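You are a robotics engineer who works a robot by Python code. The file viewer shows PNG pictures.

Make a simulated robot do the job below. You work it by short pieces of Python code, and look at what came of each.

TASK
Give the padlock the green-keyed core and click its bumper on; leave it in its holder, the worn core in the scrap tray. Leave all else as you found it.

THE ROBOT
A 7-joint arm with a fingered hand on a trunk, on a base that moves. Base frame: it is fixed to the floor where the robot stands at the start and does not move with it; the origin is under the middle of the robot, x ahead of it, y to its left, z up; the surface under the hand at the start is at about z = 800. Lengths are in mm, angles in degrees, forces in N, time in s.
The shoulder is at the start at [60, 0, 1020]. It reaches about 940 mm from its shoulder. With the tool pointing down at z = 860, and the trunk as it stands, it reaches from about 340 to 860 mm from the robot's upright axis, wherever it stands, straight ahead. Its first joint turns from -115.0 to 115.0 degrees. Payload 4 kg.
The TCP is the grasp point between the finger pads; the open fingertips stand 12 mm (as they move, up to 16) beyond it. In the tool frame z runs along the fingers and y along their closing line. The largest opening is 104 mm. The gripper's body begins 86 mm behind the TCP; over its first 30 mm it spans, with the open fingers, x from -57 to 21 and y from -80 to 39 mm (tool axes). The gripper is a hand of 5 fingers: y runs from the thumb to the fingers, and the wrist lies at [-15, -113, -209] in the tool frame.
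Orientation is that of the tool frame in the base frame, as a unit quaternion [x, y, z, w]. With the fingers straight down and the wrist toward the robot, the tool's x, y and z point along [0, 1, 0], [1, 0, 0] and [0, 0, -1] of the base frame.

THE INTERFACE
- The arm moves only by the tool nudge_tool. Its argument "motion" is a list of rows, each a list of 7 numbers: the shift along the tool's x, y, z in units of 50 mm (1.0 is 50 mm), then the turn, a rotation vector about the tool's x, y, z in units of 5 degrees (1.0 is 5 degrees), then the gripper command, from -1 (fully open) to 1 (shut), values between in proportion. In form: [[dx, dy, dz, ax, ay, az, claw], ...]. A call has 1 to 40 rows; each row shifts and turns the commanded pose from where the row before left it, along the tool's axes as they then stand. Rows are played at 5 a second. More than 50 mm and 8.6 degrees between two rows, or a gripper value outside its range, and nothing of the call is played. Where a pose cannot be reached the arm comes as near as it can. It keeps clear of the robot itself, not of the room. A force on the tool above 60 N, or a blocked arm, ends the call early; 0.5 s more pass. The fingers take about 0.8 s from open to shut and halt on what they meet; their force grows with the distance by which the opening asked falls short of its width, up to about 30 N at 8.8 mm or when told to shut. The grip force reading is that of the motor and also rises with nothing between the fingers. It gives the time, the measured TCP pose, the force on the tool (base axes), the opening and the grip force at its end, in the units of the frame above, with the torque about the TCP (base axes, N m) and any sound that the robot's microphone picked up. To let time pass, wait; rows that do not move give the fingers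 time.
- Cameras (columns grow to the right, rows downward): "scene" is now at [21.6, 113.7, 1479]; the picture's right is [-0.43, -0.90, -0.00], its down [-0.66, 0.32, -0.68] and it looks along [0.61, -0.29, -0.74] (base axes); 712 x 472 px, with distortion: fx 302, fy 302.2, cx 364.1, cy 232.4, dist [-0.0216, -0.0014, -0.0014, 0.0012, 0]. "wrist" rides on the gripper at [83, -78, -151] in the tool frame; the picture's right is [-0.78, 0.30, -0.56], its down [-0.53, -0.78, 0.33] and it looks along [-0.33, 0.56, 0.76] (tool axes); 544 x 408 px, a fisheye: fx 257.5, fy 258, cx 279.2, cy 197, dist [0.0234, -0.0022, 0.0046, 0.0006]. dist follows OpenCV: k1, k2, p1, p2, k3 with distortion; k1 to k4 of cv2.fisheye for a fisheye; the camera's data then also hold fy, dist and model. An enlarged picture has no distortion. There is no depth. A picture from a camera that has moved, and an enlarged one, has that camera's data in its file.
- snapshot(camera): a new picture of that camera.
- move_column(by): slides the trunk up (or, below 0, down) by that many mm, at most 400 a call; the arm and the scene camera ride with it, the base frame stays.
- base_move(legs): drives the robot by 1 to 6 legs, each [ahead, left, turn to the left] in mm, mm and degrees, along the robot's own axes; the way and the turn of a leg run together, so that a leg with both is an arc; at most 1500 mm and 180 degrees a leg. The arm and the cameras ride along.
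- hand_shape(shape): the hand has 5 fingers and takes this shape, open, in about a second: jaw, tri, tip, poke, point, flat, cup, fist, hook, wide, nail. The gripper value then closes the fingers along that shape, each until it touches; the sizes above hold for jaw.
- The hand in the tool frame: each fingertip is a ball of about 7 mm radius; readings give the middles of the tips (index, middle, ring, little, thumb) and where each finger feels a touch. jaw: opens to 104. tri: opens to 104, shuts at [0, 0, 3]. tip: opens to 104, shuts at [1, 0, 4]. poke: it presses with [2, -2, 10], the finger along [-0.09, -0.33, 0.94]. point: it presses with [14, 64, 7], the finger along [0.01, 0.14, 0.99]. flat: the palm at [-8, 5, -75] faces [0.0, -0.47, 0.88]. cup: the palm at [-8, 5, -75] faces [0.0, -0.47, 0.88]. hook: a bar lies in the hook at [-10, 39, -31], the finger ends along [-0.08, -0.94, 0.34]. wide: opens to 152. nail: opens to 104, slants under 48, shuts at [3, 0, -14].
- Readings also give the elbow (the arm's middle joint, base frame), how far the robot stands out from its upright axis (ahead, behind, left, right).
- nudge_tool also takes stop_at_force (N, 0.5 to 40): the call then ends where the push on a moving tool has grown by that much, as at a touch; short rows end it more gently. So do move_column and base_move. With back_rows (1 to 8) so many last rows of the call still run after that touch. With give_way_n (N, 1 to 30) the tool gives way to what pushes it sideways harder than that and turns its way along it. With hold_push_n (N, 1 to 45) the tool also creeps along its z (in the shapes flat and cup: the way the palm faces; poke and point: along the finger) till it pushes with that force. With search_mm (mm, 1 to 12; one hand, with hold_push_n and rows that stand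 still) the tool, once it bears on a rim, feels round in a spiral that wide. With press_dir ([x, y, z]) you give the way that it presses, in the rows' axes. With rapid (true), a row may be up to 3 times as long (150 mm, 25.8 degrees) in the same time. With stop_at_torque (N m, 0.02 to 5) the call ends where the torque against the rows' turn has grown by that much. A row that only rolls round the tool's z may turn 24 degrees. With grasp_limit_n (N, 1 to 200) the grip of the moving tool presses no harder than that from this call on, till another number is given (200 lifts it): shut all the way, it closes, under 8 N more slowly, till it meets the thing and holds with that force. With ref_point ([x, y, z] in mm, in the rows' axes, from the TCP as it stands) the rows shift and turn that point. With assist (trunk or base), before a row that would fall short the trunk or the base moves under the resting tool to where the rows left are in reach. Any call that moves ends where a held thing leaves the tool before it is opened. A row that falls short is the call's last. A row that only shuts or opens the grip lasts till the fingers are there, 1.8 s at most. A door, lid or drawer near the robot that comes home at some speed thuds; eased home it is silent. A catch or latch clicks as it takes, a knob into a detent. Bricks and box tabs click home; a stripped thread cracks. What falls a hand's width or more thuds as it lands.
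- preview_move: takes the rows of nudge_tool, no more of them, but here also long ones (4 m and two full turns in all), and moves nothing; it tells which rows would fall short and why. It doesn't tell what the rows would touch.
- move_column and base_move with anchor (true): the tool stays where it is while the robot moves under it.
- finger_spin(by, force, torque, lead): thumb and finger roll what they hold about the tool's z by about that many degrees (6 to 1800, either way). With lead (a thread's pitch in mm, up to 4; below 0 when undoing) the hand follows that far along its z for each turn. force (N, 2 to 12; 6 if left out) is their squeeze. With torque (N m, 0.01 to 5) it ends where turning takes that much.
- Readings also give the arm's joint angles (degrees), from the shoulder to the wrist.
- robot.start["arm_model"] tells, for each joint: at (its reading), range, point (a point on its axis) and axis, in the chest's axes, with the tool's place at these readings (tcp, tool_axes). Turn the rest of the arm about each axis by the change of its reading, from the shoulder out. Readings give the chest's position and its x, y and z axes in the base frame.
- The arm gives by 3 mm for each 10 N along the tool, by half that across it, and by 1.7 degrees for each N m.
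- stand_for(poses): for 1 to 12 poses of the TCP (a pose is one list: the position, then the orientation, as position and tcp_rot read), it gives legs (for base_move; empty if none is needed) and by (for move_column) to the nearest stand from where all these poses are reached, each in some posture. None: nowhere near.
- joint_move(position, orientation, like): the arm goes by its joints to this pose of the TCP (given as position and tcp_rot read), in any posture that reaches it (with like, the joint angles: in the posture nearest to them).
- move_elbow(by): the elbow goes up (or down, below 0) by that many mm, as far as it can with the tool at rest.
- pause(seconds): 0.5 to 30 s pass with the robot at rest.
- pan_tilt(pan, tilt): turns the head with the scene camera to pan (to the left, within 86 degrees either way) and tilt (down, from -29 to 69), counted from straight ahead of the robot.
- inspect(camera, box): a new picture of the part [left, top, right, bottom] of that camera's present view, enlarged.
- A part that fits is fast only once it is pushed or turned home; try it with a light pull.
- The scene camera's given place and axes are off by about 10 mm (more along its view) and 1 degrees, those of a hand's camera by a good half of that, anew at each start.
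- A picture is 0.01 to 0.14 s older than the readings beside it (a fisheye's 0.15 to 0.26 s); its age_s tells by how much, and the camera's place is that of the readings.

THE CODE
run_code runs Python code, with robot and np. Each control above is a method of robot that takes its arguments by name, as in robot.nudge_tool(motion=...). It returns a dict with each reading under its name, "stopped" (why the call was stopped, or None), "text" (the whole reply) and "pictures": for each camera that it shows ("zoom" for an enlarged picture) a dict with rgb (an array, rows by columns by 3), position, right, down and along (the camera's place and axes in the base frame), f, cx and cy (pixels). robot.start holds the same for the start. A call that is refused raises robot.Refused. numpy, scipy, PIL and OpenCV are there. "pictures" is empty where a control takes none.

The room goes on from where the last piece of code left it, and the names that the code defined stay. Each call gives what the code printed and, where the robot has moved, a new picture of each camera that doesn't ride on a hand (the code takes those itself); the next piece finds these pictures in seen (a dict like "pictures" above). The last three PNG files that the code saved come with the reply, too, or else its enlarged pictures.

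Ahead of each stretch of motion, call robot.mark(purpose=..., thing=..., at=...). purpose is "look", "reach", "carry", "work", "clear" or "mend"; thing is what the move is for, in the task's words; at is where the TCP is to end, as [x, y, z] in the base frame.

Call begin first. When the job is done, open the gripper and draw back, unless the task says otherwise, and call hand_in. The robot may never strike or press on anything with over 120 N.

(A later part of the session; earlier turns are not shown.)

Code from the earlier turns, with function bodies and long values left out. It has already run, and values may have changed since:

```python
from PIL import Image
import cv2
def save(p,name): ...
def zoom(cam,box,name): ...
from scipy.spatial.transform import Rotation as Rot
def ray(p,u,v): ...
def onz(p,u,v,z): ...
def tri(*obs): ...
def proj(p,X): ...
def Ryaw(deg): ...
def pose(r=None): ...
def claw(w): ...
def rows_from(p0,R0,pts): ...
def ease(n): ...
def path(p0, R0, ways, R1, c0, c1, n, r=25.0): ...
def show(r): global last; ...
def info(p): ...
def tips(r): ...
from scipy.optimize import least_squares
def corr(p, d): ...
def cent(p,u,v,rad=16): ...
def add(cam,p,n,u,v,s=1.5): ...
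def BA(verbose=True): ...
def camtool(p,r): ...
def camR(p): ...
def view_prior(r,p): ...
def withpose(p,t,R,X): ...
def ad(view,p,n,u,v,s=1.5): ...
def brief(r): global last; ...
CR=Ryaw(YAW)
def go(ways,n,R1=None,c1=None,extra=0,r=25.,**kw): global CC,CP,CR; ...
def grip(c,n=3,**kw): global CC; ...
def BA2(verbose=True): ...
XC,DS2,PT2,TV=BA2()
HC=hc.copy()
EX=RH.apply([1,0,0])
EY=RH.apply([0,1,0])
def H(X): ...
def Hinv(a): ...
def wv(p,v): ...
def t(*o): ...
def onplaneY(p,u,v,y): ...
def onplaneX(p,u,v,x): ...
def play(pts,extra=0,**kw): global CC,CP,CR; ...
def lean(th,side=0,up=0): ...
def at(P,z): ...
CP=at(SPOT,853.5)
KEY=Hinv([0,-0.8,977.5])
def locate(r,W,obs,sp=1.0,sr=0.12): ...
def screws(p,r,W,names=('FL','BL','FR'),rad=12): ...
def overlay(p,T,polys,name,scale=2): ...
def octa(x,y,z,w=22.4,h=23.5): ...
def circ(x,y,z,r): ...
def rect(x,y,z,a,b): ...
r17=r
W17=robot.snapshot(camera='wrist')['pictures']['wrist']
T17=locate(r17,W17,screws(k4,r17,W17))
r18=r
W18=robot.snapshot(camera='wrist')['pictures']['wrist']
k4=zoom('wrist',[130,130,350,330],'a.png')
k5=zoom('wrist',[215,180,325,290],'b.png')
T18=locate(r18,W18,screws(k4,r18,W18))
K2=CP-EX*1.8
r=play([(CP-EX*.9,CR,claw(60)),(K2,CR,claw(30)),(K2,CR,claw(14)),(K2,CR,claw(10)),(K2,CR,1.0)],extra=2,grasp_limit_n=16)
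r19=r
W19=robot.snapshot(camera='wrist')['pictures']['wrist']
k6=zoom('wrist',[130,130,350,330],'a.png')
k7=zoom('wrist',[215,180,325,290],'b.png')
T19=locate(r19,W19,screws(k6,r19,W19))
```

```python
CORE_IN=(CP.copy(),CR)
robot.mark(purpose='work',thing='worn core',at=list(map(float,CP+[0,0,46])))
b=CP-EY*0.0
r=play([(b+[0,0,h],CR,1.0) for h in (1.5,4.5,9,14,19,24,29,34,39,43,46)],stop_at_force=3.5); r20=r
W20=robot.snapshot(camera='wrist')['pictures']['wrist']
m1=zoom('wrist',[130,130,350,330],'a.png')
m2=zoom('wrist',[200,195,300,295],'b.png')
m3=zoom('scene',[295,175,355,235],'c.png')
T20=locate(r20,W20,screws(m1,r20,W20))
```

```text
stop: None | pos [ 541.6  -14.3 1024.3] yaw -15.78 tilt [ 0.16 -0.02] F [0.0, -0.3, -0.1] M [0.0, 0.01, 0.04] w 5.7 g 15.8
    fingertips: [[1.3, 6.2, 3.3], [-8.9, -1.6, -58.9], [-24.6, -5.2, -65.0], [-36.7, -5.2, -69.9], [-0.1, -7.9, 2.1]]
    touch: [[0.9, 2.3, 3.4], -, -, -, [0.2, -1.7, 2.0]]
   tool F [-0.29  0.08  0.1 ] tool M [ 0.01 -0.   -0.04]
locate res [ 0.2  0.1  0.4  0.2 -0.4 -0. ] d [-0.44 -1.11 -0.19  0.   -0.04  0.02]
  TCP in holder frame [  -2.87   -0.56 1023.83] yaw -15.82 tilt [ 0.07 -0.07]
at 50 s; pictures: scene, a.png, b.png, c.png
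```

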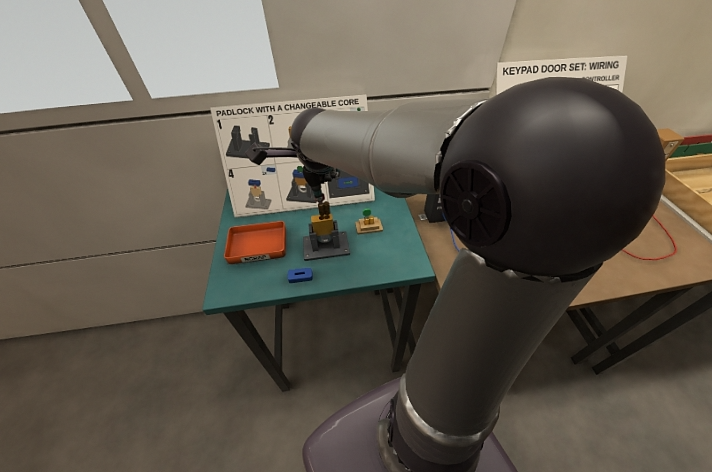

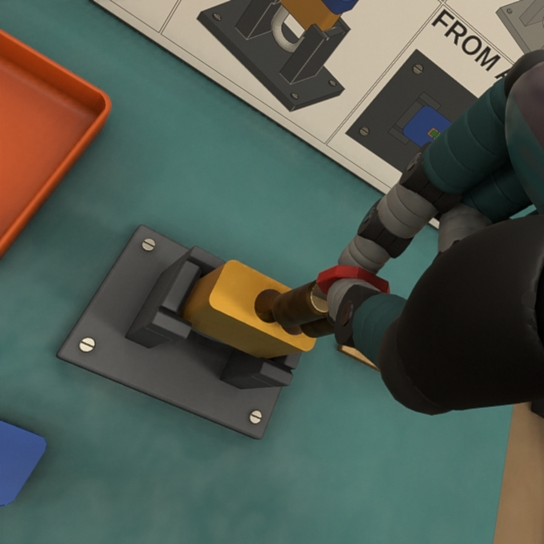

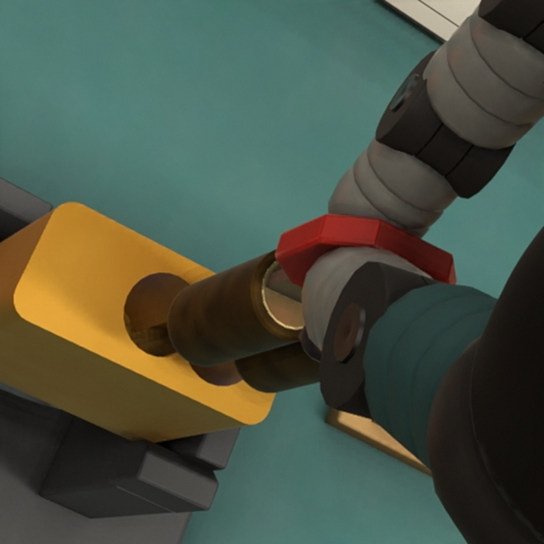

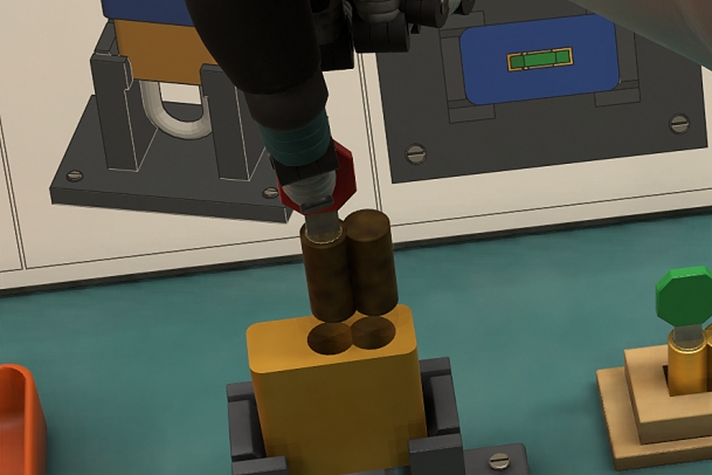

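```python
TR=Hinv([165,32,0])
robot.mark(purpose='carry',thing='worn core',at=list(map(float,at(TR,903))))
pts=path(CP,CR,[at(TR,1020),at(TR,914)],CR,1,1,13,r=70)
print(np.array([H(p[0]) for p in pts]))
pv=robot.preview_move(motion=rows_from(CP,CR,pts+[(at(TR,895),CR,1)])); print(pv['text'])
if 'every row is in reach' in pv['text']:
    r=play(pts); r21=r
    r=play([(at(TR,z),CR,1.0) for z in np.arange(912,895,-1.5)],stop_at_force=1.5); r22=r
    W22=robot.snapshot(camera='wrist')['pictures']['wrist']
    t1=zoom('wrist',[150,150,350,330],'a.png')
    t3=zoom('scene',[215,190,305,275],'c.png')
```

```text
[[   1.82   -0.09 1023.42]
 [  12.45    2.   1023.2 ]
 [  29.49    5.35 1022.84]
 [  51.95    9.77 1022.37]
 [  78.51   14.99 1021.81]
 [ 107.62   20.72 1020.79]
 [ 136.69   26.43 1013.76]
 [ 158.33   30.69  994.69]
 [ 164.89   31.98  968.79]
 [ 165.     32.    945.9 ]
 [ 165.     32.    928.53]
 [ 165.     32.    917.69]
 [ 165.     32.    914.  ]]
every row is in reach
fingertips at the last pose, as now bent (base frame): [[625.0, 139.0, 892.0], [614.0, 130.0, 954.0], [607.0, 116.0, 960.0], [603.0, 104.0, 965.0], [611.0, 141.0, 893.0]]
stop: None | pos [617.2 136.7 916.1] yaw -15.78 tilt [ 0.16 -0.02] F [-0.1, 0.0, -0.6] M [0.01, 0.01, 0.0] w 5.7 g 15.9
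    fingertips: [[1.3, 6.2, 3.3], [-8.9, -1.6, -58.9], [-24.6, -5.2, -65.0], [-36.7, -5.2, -69.9], [-0.1, -7.9, 2.1]]
    touch: [[0.7, 2.0, 3.2], -, -, -, [0.0, -1.9, 2.1]]
   tool F [-0.03 -0.1   0.6 ] tool M [0.01 0.01 0.  ]
stop: stopped in row 9: the force on the tool changed by as much as was asked; the commanded pose now lies on the row's line, as far along as the tool got | pos [617.9 139.7 903.8] yaw -15.85 tilt [ 0.14 -0.18] F [-0.9, 0.0, 0.5] M [0.0, -0.02, 0.03] w 5.3 g 15.7
    fingertips: [[1.3, 6.2, 3.3], [-8.9, -1.6, -58.9], [-25.8, -3.7, -65.3], [-36.7, -5.2, -69.9], [-0.1, -7.9, 2.1]]
    touch: [[1.3, 2.2, 3.1], -, -, -, [1.1, -2.0, 2.3]]
    stopped in row 9: the force on the tool changed by as much as was asked; the commanded pose now lies on the row's line, as far along as the tool got
!! stopped; CP not updated
   tool F [-0.25 -0.86 -0.5 ] tool M [-0.02  0.01 -0.03]
at 56 s; pictures: scene, a.png, c.png
```

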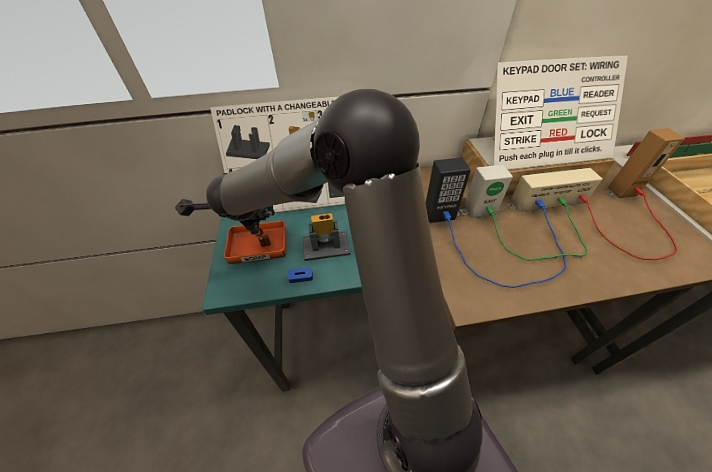

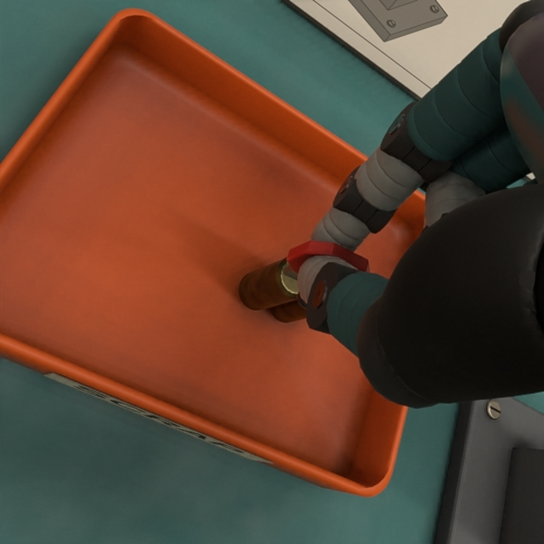

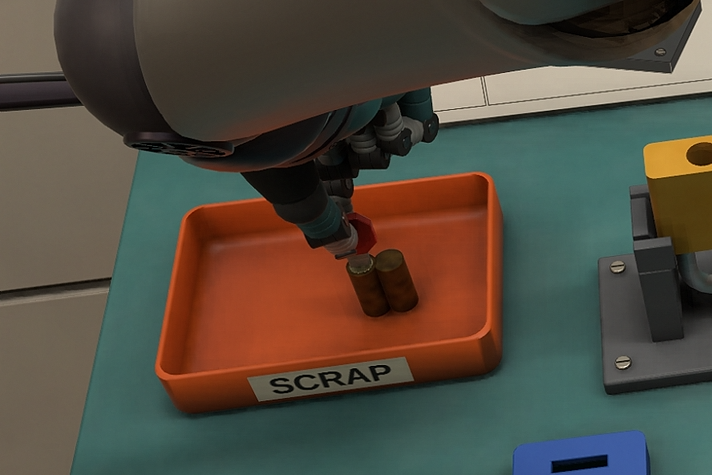

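```python
CP=at(TR,903.0)
robot.mark(purpose='clear',thing='worn core',at=list(map(float,at(TR,960))))
r=play([(CP,CR,claw(12)),(CP,CR,claw(22)),(CP+[0,0,1],CR,claw(30))]); r23=r
GK=Hinv([-120.8,50.6,907.7])
robot.mark(purpose='reach',thing='green-keyed core',at=list(map(float,GK)))
pts=path(CP,CR,[at(TR,990),at(GK,990),GK],CR,claw(30),claw(30),19,r=50)
print(np.array([H(p[0]) for p in pts]))
pv=robot.preview_move(motion=rows_from(CP,CR,pts)); print(pv['text'])
if 'every row is in reach' in pv['text']:
    r=play(pts); r24=r
    W24=robot.snapshot(camera='wrist')['pictures']['wrist']
    g1=zoom('wrist',[60,100,350,330],'a.png')
    g2=zoom('wrist',[205,185,325,305],'b.png')
    g3=zoom('scene',[215,175,400,295],'c.png')
```

```text
stop: None | pos [617.8 138.6 905.1] yaw -15.85 tilt [ 0.16 -0.02] F [-0.5, 0.8, 0.0] M [-0.03, -0.01, 0.02] w 27.9 g 0.0
    fingertips: [[-0.1, 21.9, 3.6], [-8.2, -4.5, -47.2], [-25.3, -7.5, -56.0], [-36.9, -8.1, -62.2], [0.2, -22.8, 3.2]]
   tool F [ 0.63 -0.7  -0.  ] tool M [-0.02 -0.03 -0.02]
[[ 165.     32.    906.86]
 [ 165.     32.    915.38]
 [ 165.     32.    929.32]
 [ 164.93   32.    948.29]
 [ 159.35   32.37  970.83]
 [ 138.11   33.75  986.93]
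 [ 107.94   35.71  990.  ]
 [  75.2    37.84  990.  ]
 [  41.05   40.07  990.  ]
 [   6.44   42.32  990.  ]
 [ -27.71   44.54  990.  ]
 [ -60.45   46.67  990.  ]
 [ -90.73   48.64  987.83]
 [-113.62   50.13  974.03]
 [-120.62   50.59  951.99]
 [-120.8    50.6   933.02]
 [-120.8    50.6   919.08]
 [-120.8    50.6   910.56]
 [-120.8    50.6   907.7 ]]
every row is in reach
fingertips at the last pose, as now bent (base frame): [[580.0, -148.0, 905.0], [553.0, -149.0, 956.0], [546.0, -164.0, 965.0], [541.0, -175.0, 971.0], [537.0, -135.0, 906.0]]
stop: None | pos [ 559.6 -142.4  907.6] yaw -15.85 tilt [0. 0.] F [0.3, -0.1, -0.1] M [-0.01, 0.0, 0.04] w 27.9 g 0.0
    fingertips: [[-0.1, 21.9, 3.6], [-8.2, -4.5, -47.2], [-25.3, -7.5, -56.0], [-36.9, -8.1, -62.2], [0.2, -22.8, 3.2]]
   tool F [-0.01  0.32  0.1 ] tool M [-0.   -0.01 -0.04]
at 62 s; pictures: scene, a.png, b.png, c.png
```

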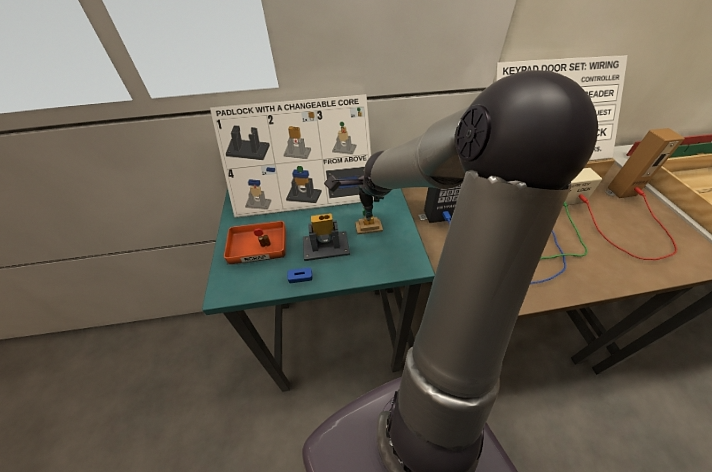

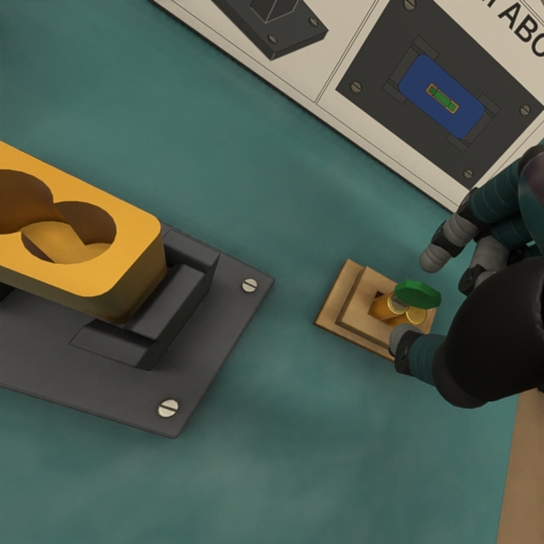

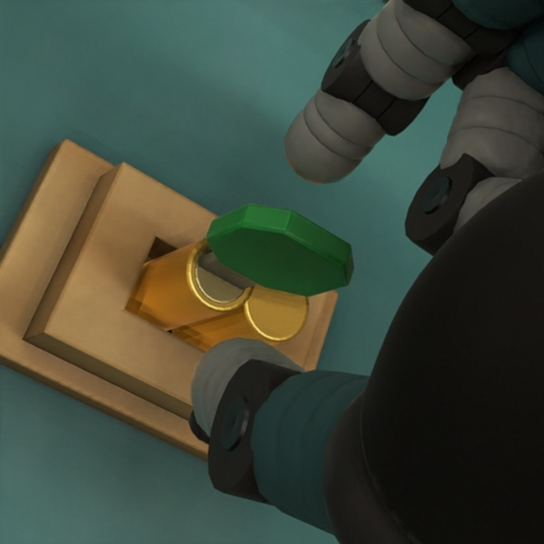

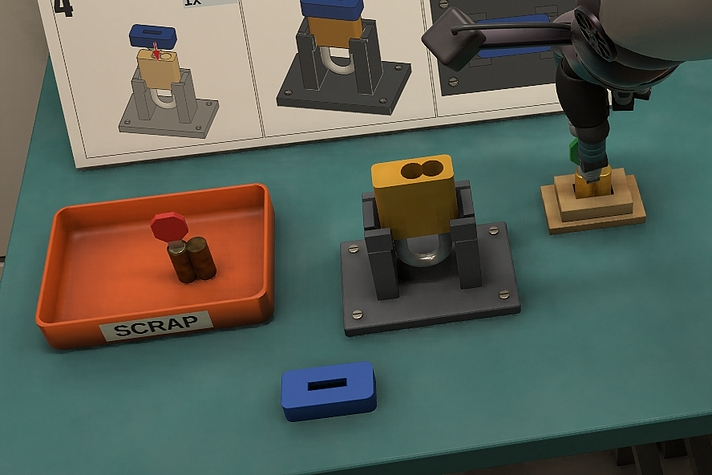

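```python
T24=locate(r24,W24,screws(g1,r24,W24,names=('FR','BR'),rad=13)+[(g2,'tBL',123,163,1.5),(g2,'tFL',44,331,1.5)])
overlay(g2,T24,[octa(-120,50-2.5,904.3),circ(-120,50,883.3,6.7),circ(-133,50,883.3,6.7)],'a.png')
overlay(g1,T24,[circ(0,0,953,7),circ(-13,0,953,7),rect(0,0,953,50,22)],'b.png')
```

```text
locate res [ 0.3  0.2  0.6  0.1  0.3  0.4 -1.2 -0.3] d [-0.79 -0.19 -1.03  0.   -0.01 -0.  ]
  TCP in holder frame [-120.78   50.24  906.83] yaw -15.81 tilt [-0.03 -0.06]
at 62 s; pictures: a.png, b.png
```

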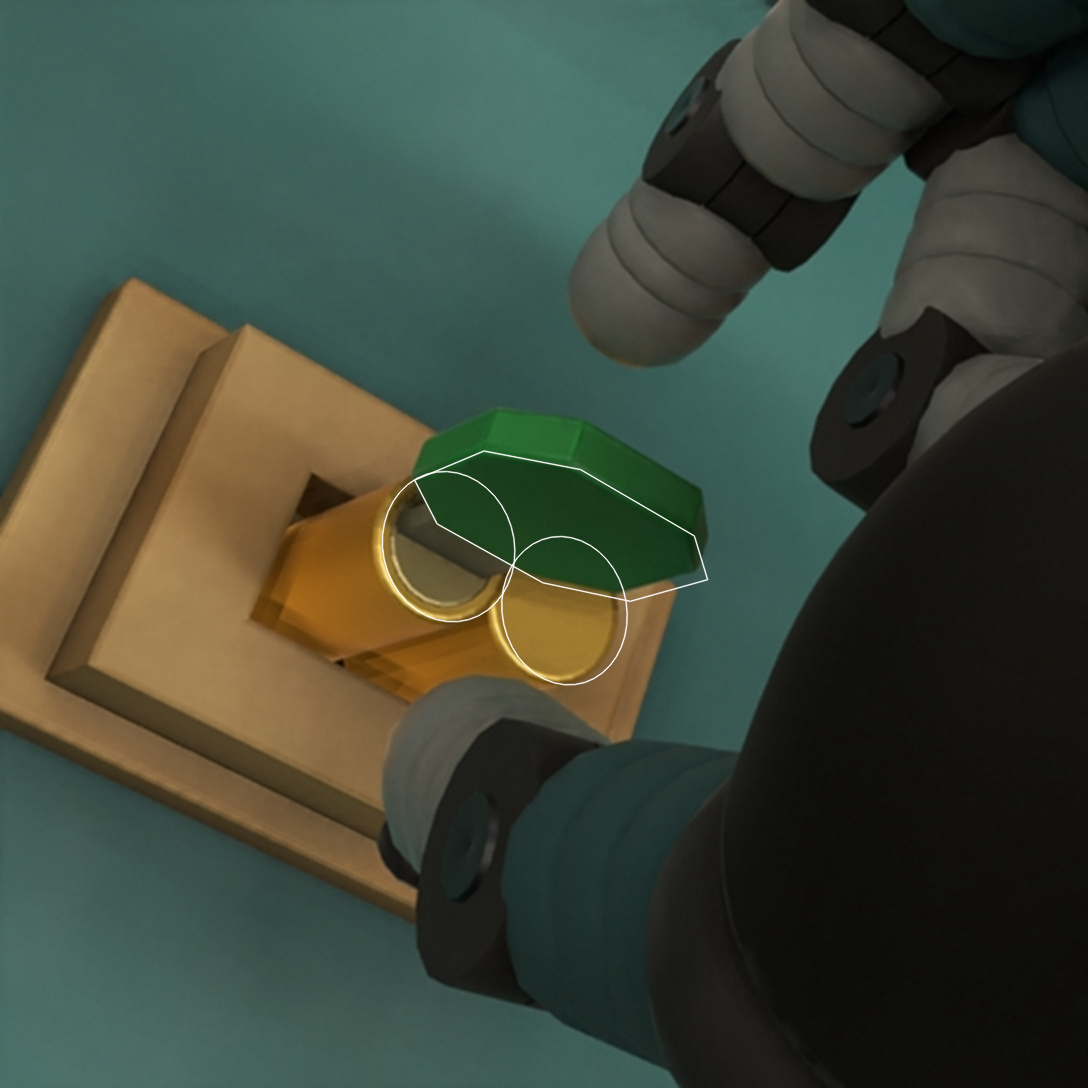

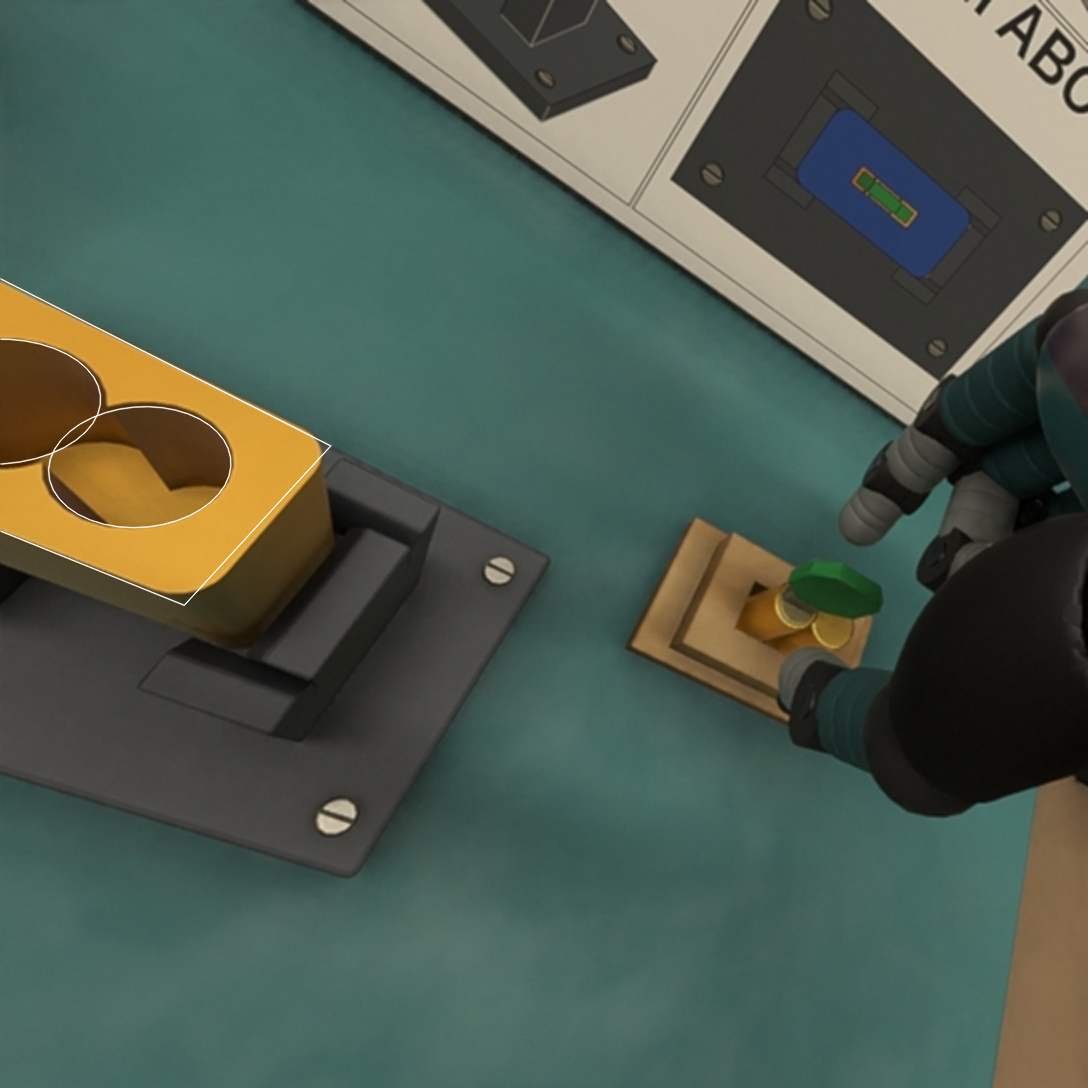

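```python
r=play([(CP,CR,claw(14)),(CP,CR,claw(10)),(CP,CR,1.0)],extra=2,grasp_limit_n=16); r25=r
W25=robot.snapshot(camera='wrist')['pictures']['wrist']
g4=zoom('wrist',[200,195,300,295],'a.png')
```

```text
stop: None | pos [ 559.9 -142.   907.9] yaw -15.94 tilt [ 0.07 -0.09] F [1.6, 0.3, -0.4] M [0.0, -0.02, -0.03] w 7.8 g 16.2
    mean force: [0.2, -0.04, -0.17]
    fingertips: [[3.0, 5.6, 2.5], [-9.4, -3.3, -58.2], [-24.4, -5.9, -65.0], [-36.0, -6.2, -69.6], [0.4, -7.3, 0.7]]
    touch: [[3.5, 2.5, 3.2], -, -, -, [1.4, -1.6, 0.7]]
   tool F [0.02 0.2  0.17] tool M [-0.02  0.01  0.03]
at 65 s; pictures: scene, a.png
```

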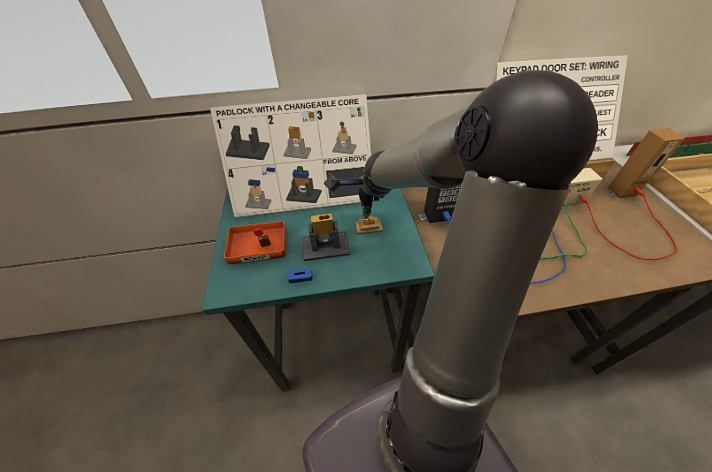

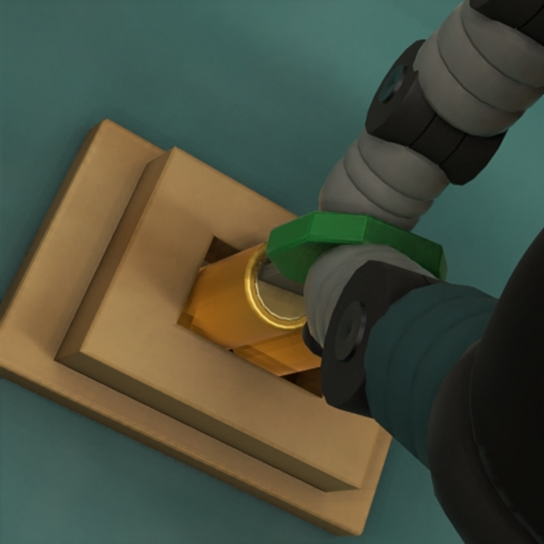

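```python
HOV=Hinv([-1.2,0.6,1017])
robot.mark(purpose='carry',thing='green-keyed core',at=list(map(float,at(HOV,977))))
b=CP.copy()
pre=[(b+[0,0,h],CR,1.0) for h in (1.5,5,11,19)]
rest=path(b+[0,0,19],CR,[at(b,1030),at(HOV,1030),HOV],CR,1,1,15,r=45)[2:]
pts=pre+rest
print(np.array([H(p[0]) for p in pts]))
r=play(pts,extra=1); r26=r
W26=robot.snapshot(camera='wrist')['pictures']['wrist']
n1=zoom('wrist',[130,130,350,330],'a.png')
n2=zoom('wrist',[200,195,300,295],'b.png')
n3=zoom('scene',[295,175,355,235],'c.png')
T26=locate(r26,W26,screws(n1,r26,W26))
```

```text
[[-120.8    50.6   909.2 ]
 [-120.8    50.6   912.7 ]
 [-120.8    50.6   918.7 ]
 [-120.8    50.6   926.7 ]
 [-120.8    50.6   948.1 ]
 [-120.8    50.6   963.78]
 [-120.8    50.6   982.73]
 [-118.34   49.57 1003.87]
 [-106.43   44.59 1022.22]
 [ -86.2    36.14 1029.64]
 [ -65.07   27.3  1030.  ]
 [ -45.32   19.05 1030.  ]
 [ -27.84   11.74 1029.73]
 [ -13.42    5.71 1028.64]
 [  -2.98    1.34 1025.86]
 [  -1.2     0.6  1019.45]
 [  -1.2     0.6  1017.  ]]
stop: None | pos [ 543.   -13.4 1017.9] yaw -15.94 tilt [-0.09 -0.07] F [-0.2, -0.7, -0.2] M [0.02, 0.01, 0.02] w 7.8 g 16.2
    fingertips: [[3.0, 5.6, 2.5], [-9.4, -2.3, -59.4], [-25.7, -4.6, -66.5], [-37.0, -4.7, -70.3], [4.5, -7.7, 1.4]]
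    touch: [[3.7, 2.0, 2.6], -, -, -, [3.8, -1.6, 1.3]]
   tool F [-0.73  0.    0.2 ] tool M [ 0.02  0.02 -0.02]
locate res [-0.2 -0.1  0.4 -0.3  0.1  0.2] d [ 0.47 -0.52  0.4  -0.03 -0.01  0.03]
  TCP in holder frame [  -0.96    1.53 1018.27] yaw -15.91 tilt [-0.05 -0.13]
at 68 s; pictures: scene, a.png, b.png, c.png
```

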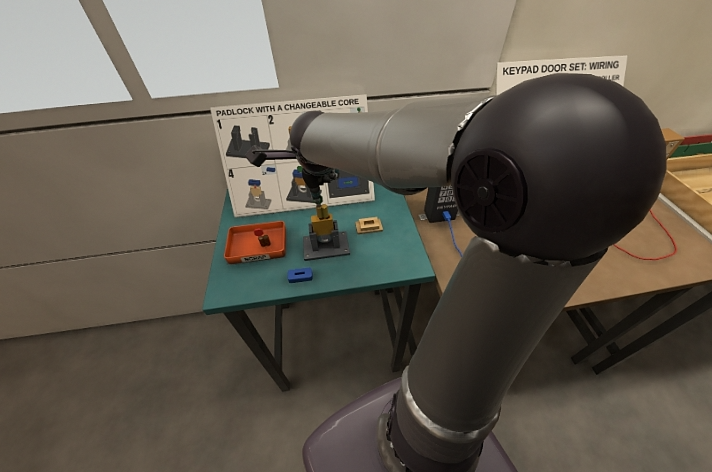

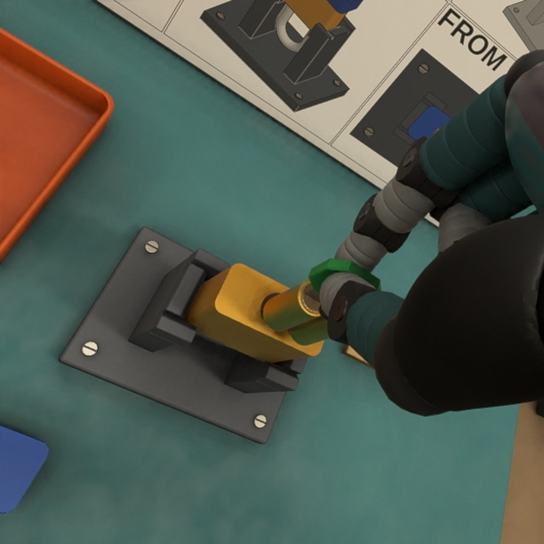

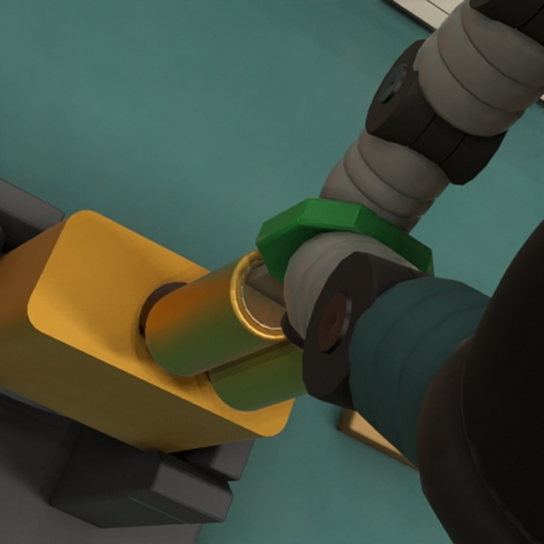

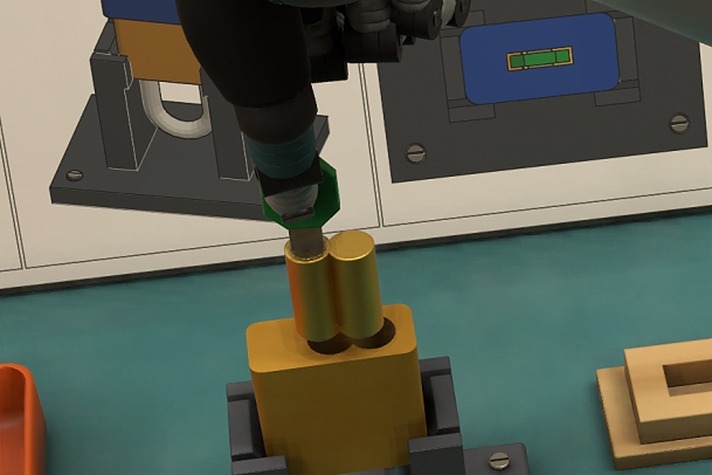

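```python
n4=zoom('wrist',[218,222,284,288],'a.png')
n5=zoom('scene',[303,188,343,226],'b.png')
n6=zoom('scene',[295,200,360,265],'c.png')
def big(p,name,box,scale):
    x0,y0,x1,y1=box
    im=cv2.resize(p['rgb'][y0:y1,x0:x1],None,fx=scale,fy=scale,interpolation=cv2.INTER_CUBIC)
    im=np.clip((im/255.)**0.75*255,0,255).astype(np.uint8)
    Image.fromarray(im).save(name)
big(n4,'a.png',(0,0,544,544),2)
big(n5,'b.png',(200,0,520,475),2)
print(info(n4),info(n5))
```

```text
{'position': array([ 491.2,   87.5, 1168.9]), 'right': array([ 0.07, -0.83,  0.56]), 'down': array([-0.89, -0.3 , -0.33]), 'along': array([ 0.44, -0.47, -0.76]), 'f': 1968.0, 'cx': 500.8, 'cy': -191.8, 'age_s': 0.188} {'position': array([  22.6,  115. , 1479. ]), 'right': array([-0.43, -0.9 ,  0.  ]), 'down': array([-0.66,  0.32, -0.68]), 'along': array([ 0.61, -0.29, -0.74]), 'f': 3766.5, 'cx': 869.3, 'cy': 554.3, 'age_s': 0.042}
at 68 s; pictures: c.png, a.png, b.png
```

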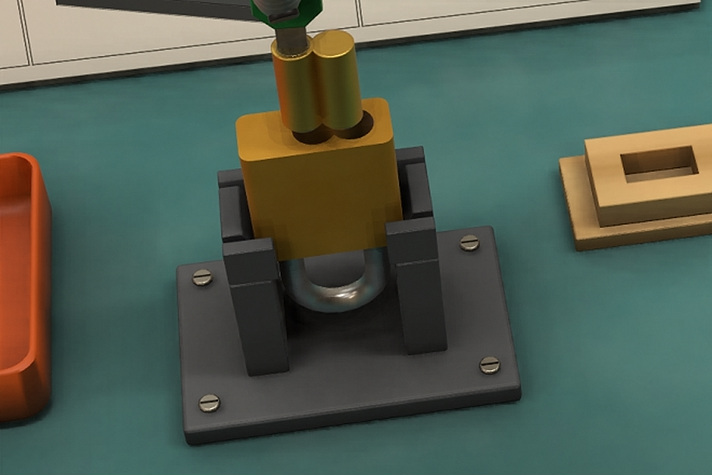

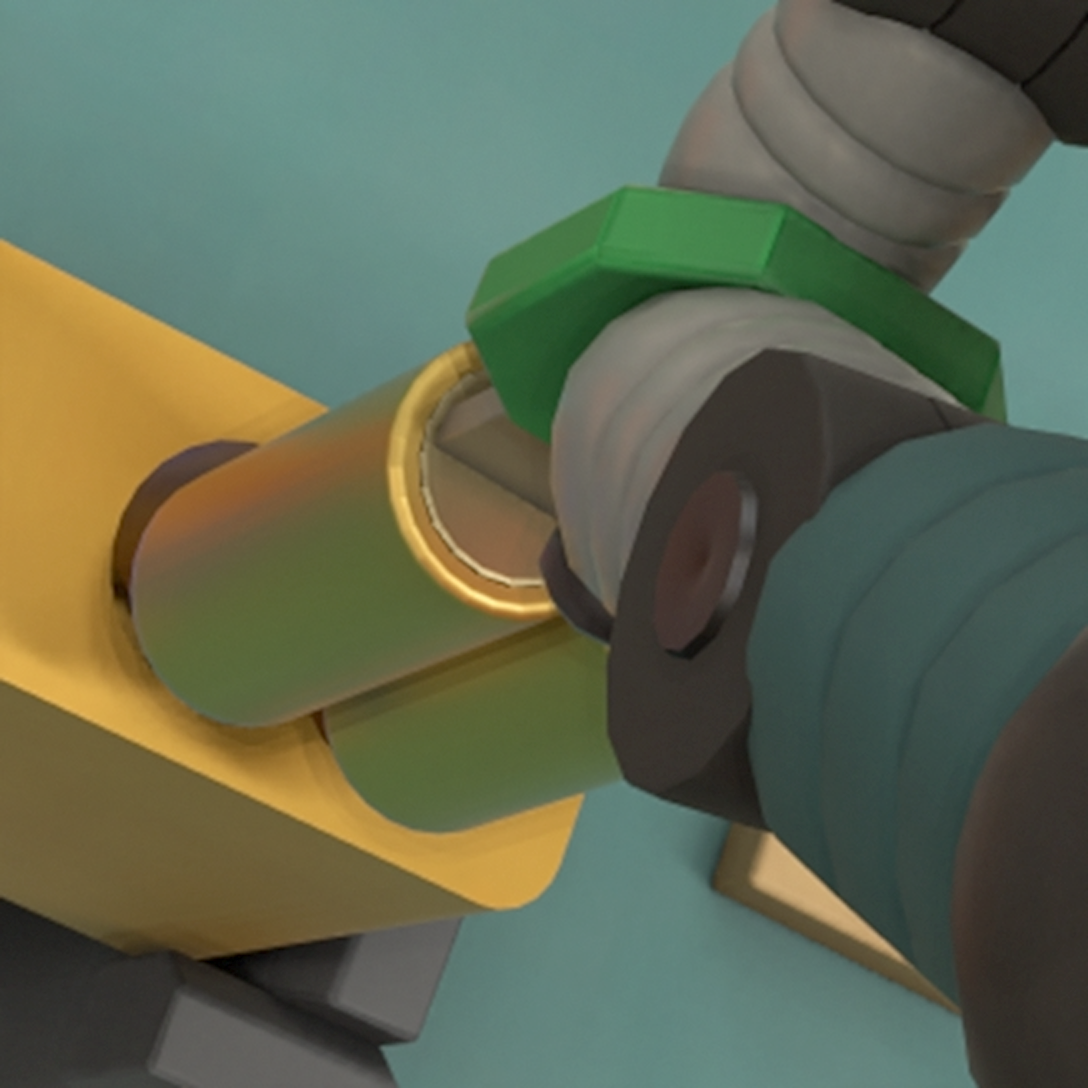

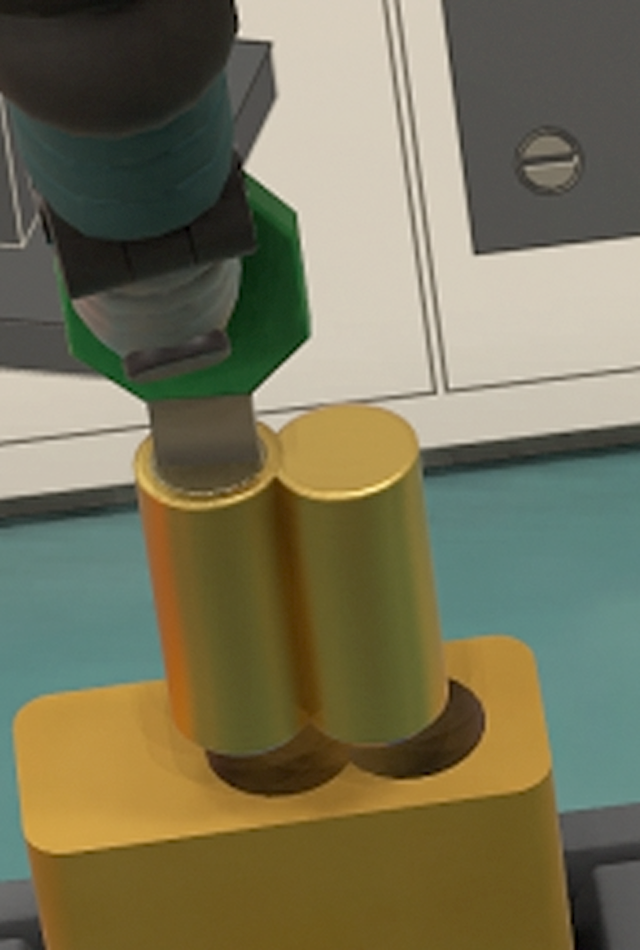

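```python
def px(pts,x0=0,y0=0,s=2): return (np.array(pts,float)+.5)/s-.5+[x0,y0]
ANG=np.linspace(0,2*np.pi,361)
def sdist(P,uv):
    c=P.mean(0); out=[]
    for q in uv:
        d=np.linalg.norm(P-q,axis=1); i=d.argmin(); tng=P[min(i+1,len(P)-1)]-P[max(i-1,0)]; n=np.array([tng[1],-tng[0]]); n/=np.linalg.norm(n)
        if n@(P[i]-c)<0: n=-n
        out.append(n@(q-P[i]))
    return out
MH=np.stack([EX,EY,[0,0,1.]],1)   # holder axes (left-handed order is fine for points)
def HP(A): return np.r_[HC[:2],0]+np.asarray(A)@MH.T
def ring(c,r): return np.stack([c[0]+r*np.cos(ANG),c[1]+r*np.sin(ANG),np.full_like(ANG,c[2])],1)
def corepts(x,A): return HP(x[:3]+Rot.from_rotvec(np.radians(x[3:6])).apply(A))
def fitcore(pw,T,ps,ps_screws,EW,ES,x0,bow=None):
    qw=withpose(pw,*T,XC)
    def curves(x):
        L,rc,sp,hx,hy,rh=x[6:12]
        return dict(t1=corepts(x,ring([0,0,L],rc)),t2=corepts(x,ring([-sp,0,L],rc)),b1=corepts(x,ring([0,0,0],rc)),b2=corepts(x,ring([-sp,0,0],rc)),
                    h1=HP(ring([hx,hy,953],rh)),h2=HP(ring([hx-sp,hy,953],rh)))
    def f(x):
        C=curves(x); ds=DS2+x[12:18]; qs=corr(ps,ds); res=[]
        for k,uv in EW.items(): res+=[d/1.5 for d in sdist(proj(qw,C[k]),uv)]
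        for k,uv in ES.items(): res+=[d/1.0 for d in sdist(proj(qs,C[k]),uv)]
        for p,n,u,v in ps_screws: res+=list((proj(corr(p,ds),PT2[n])[0]-[u,v])/1.0)
        if bow:
            bz=x[18]; a,b2,th=x[19:22]
            for (sx,sz,sy),uv in bow:
                A=[np.sign(sx)*(a if abs(sx)==2 else b2),sy*th,x[6]+bz+np.sign(sz)*(a if abs(sz)==2 else b2)]
                res+=list((proj(qw,corepts(x,[A]))[0]-uv)/2.0)
        res+=list(x[12:18]/[2,2,2,.2,.2,.2])+list((x[6:12]-[32,6.6,13,0,0,7])/[2,.5,.5,1,1,.5])+list((x[18:22]-[21,11,5,2.5])/[2,1,1,.5])
        return np.array(res)
    s=least_squares(f,np.r_[x0,32,6.6,13,0,0,7,np.zeros(6),21,11,5,2.5],loss='soft_l1',f_scale=1.5,diff_step=None)
    x=s.x; cov=np.linalg.inv(s.jac.T@s.jac)
    print('cost',s.cost,'max',np.abs(s.fun).max()); print('bottom of lobe1',x[:3],'rot',x[3:6],'+-',np.sqrt(np.diag(cov))[:6]); print('L,r,sp,hole x,y,r',x[6:12],'bow',x[18:22])
    Rm=Rot.from_rotvec(np.radians(x[3:6])); print('core axis',Rm.apply([0,0,1])*57.3,'lobe1->lobe2',Rm.apply([-1,0,0])*57.3)
    return x,curves(x),corr(ps,DS2+x[12:18])
EW=dict(t1=px([(440,357),(405,400),(390,460),(400,530),(440,585),(500,616),(545,618)]),
        b1=px([(170,495),(140,545),(131,600),(150,660),(195,710),(245,727)]),
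        b2=px([(330,742),(355,790),(400,824),(445,832)]),
        h1=px([(255,443),(210,441),(160,468),(125,515),(112,570)]))
ES=dict(t1=px([(135,465),(150,497),(200,512),(250,502)],200),
        t2=px([(280,432),(310,411),(350,404),(395,414),(419,448),(395,487),(345,502),(300,492)],200),
        b1=px([(173,722),(200,748),(240,755),(285,742)],200), b2=px([(325,730),(370,745),(420,733),(446,703)],200),
        h1=px([(208,755),(230,786),(275,796),(325,783)],200), h2=px([(370,773),(415,779),(465,760),(485,722),(470,688)],200))
BOW=[((2,1,-1),px([598,260])),((1,2,-1),px([768,283])),((2,-1,-1),px([470,322])),((2,1,1),px([622,187])),((1,2,1),px([786,205])),((2,-1,1),px([490,262])),((-1,2,1),px([998,345]))]
scr=[(n6,'FL',209,403),(n6,'FR',490,365),(n6,'BR',470,242),(n6,'BL',202,277)]
xf,Cf,qs=fitcore(n4,T26,n5,scr,EW,ES,[2,0,961,0,0,0],BOW)
overlay(n4,T26,list(Cf.values()),'a.png'); overlay(qs,None,list(Cf.values()),'b.png')
```

```text
cost 34.21798729077379 max 2.9459054520024917
bottom of lobe1 [  1.61  -4.16 962.67] rot [-4.02 -0.54  1.84] +- [0.18 0.18 0.42 0.29 0.22 0.45]
L,r,sp,hole x,y,r [29.8   6.93 12.61 -0.77  0.2   7.34] bow [21.01 11.19  5.84  1.78]
core axis [-0.61  4.01 57.16] lobe1->lobe2 [-57.27  -1.85  -0.48]
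at 68 s; pictures: a.png, b.png
```

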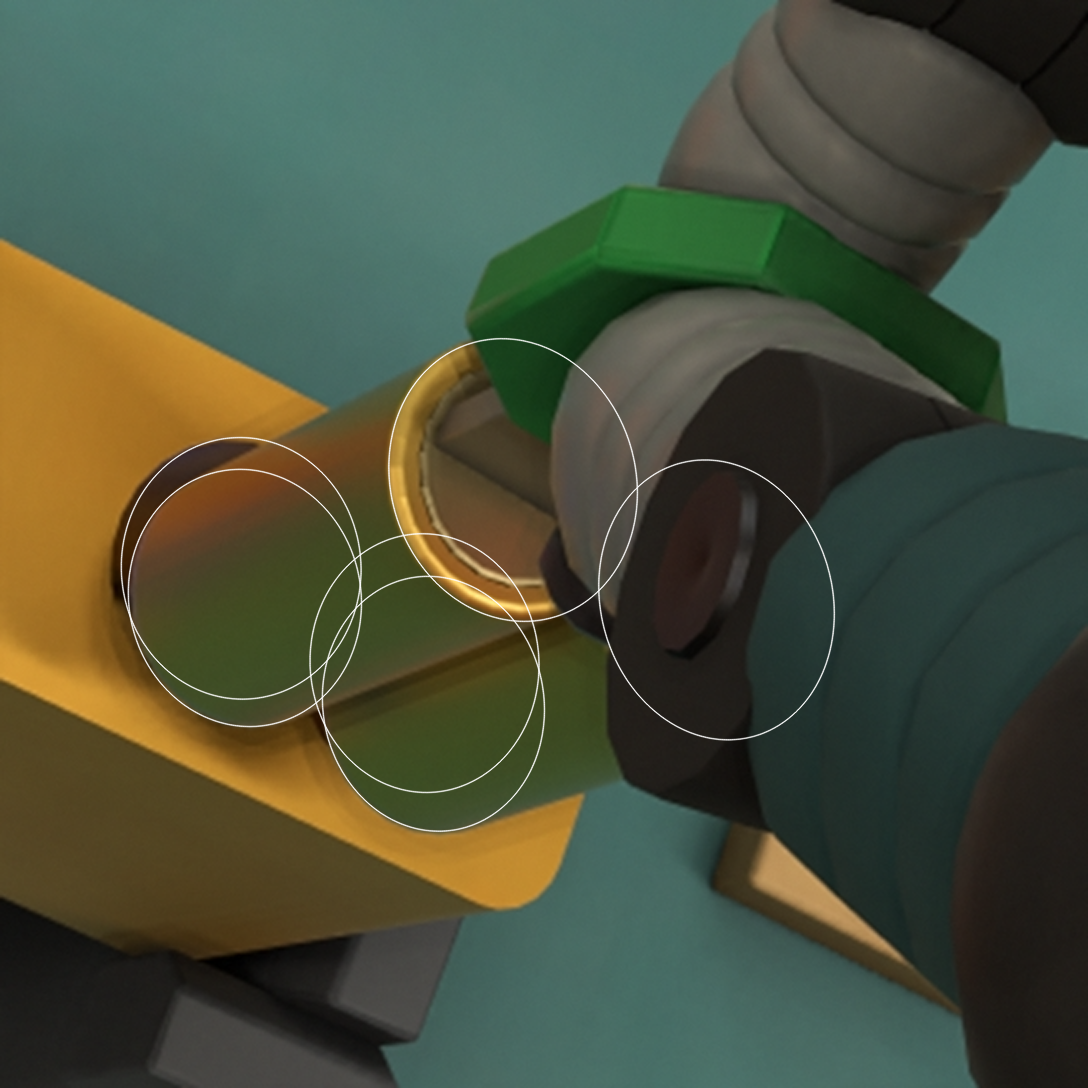

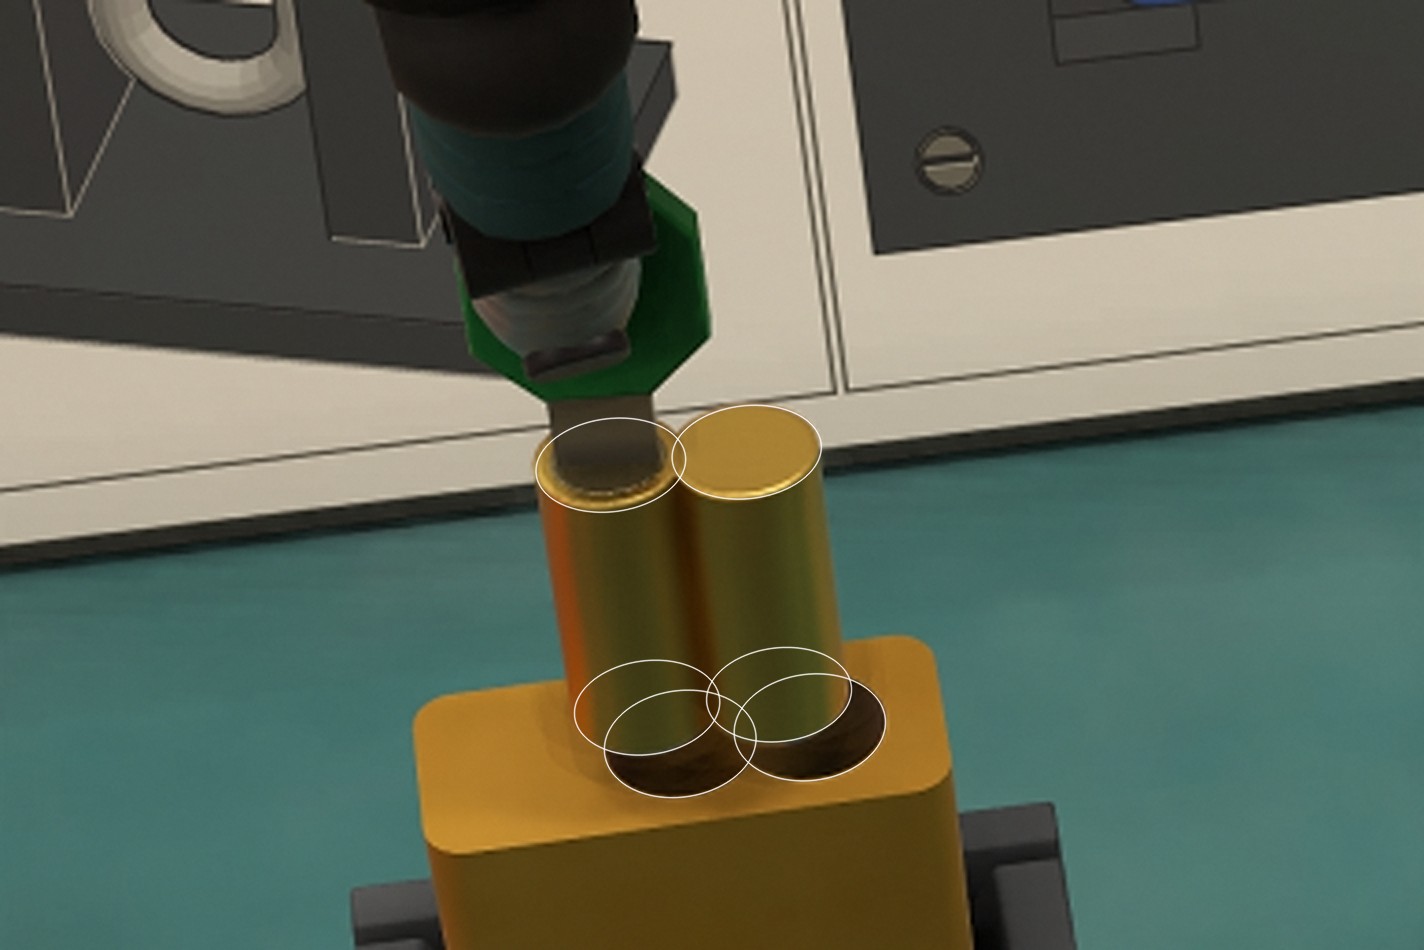

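```python
def correction(xf,target):
    Rm=Rot.from_rotvec(np.radians(xf[3:6]))
    a=MH@Rm.apply([0,0,1]); l=MH@Rm.apply([-1,0,0])
    Q,_=Rot.align_vectors([[0,0,1],-EX],[a,l])
    return Q,HP(xf[:3]),HP(target)
Q,B0,B1=correction(xf,[-0.5,0.15,956.5])
Pn=CP+(B1+Q.apply(T26[0]-B0)-T26[0]); Rn=Q*CR
print(np.degrees(Q.as_rotvec()),H(CP),H(Pn))
r=play(path(CP,CR,[Pn],Rn,1,1,4),extra=1); r27=r
W27=robot.snapshot(camera='wrist')['pictures']['wrist']
o1=zoom('wrist',[130,130,350,330],'a.png')
T27=locate(r27,W27,screws(o1,r27,W27))
o4=zoom('wrist',[218,222,284,288],'a.png')
o5=zoom('scene',[303,190,343,228],'b.png')
o6=zoom('scene',[295,200,360,265],'c.png')
big(o4,'a.png',(0,0,544,544),2)
big(o5,'b.png',(200,0,520,475),2)
```

```text
[-1.6  -3.73  1.84] [  -1.2    0.6 1017. ] [  -2.66    1.06 1011.11]
stop: None | pos [ 544.   -15.3 1013.2] yaw -13.87 tilt [ 3.7  -1.76] F [-0.4, 0.0, -1.4] M [0.0, 0.04, 0.01] w 6.0 g 15.4
    fingertips: [[0.5, 5.5, 2.3], [-9.4, -2.3, -59.4], [-25.7, -4.6, -66.5], [-37.0, -4.7, -70.3], [4.6, -6.9, 1.7]]
    touch: [[1.8, 2.5, 3.7], -, -, -, [2.3, -1.9, 2.5]]
   tool F [-0.08 -0.49  1.37] tool M [ 0.04 -0.01 -0.01]
locate res [ 0.2 -0.   0.1  0.4 -0.4 -0.3] d [ 0.05 -0.03 -0.55 -0.    0.    0.  ]
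  TCP in holder frame [  -1.6     1.83 1012.51] yaw -13.80 tilt [ 3.67 -1.77]
at 70 s; pictures: scene, c.png, a.png, b.png
```

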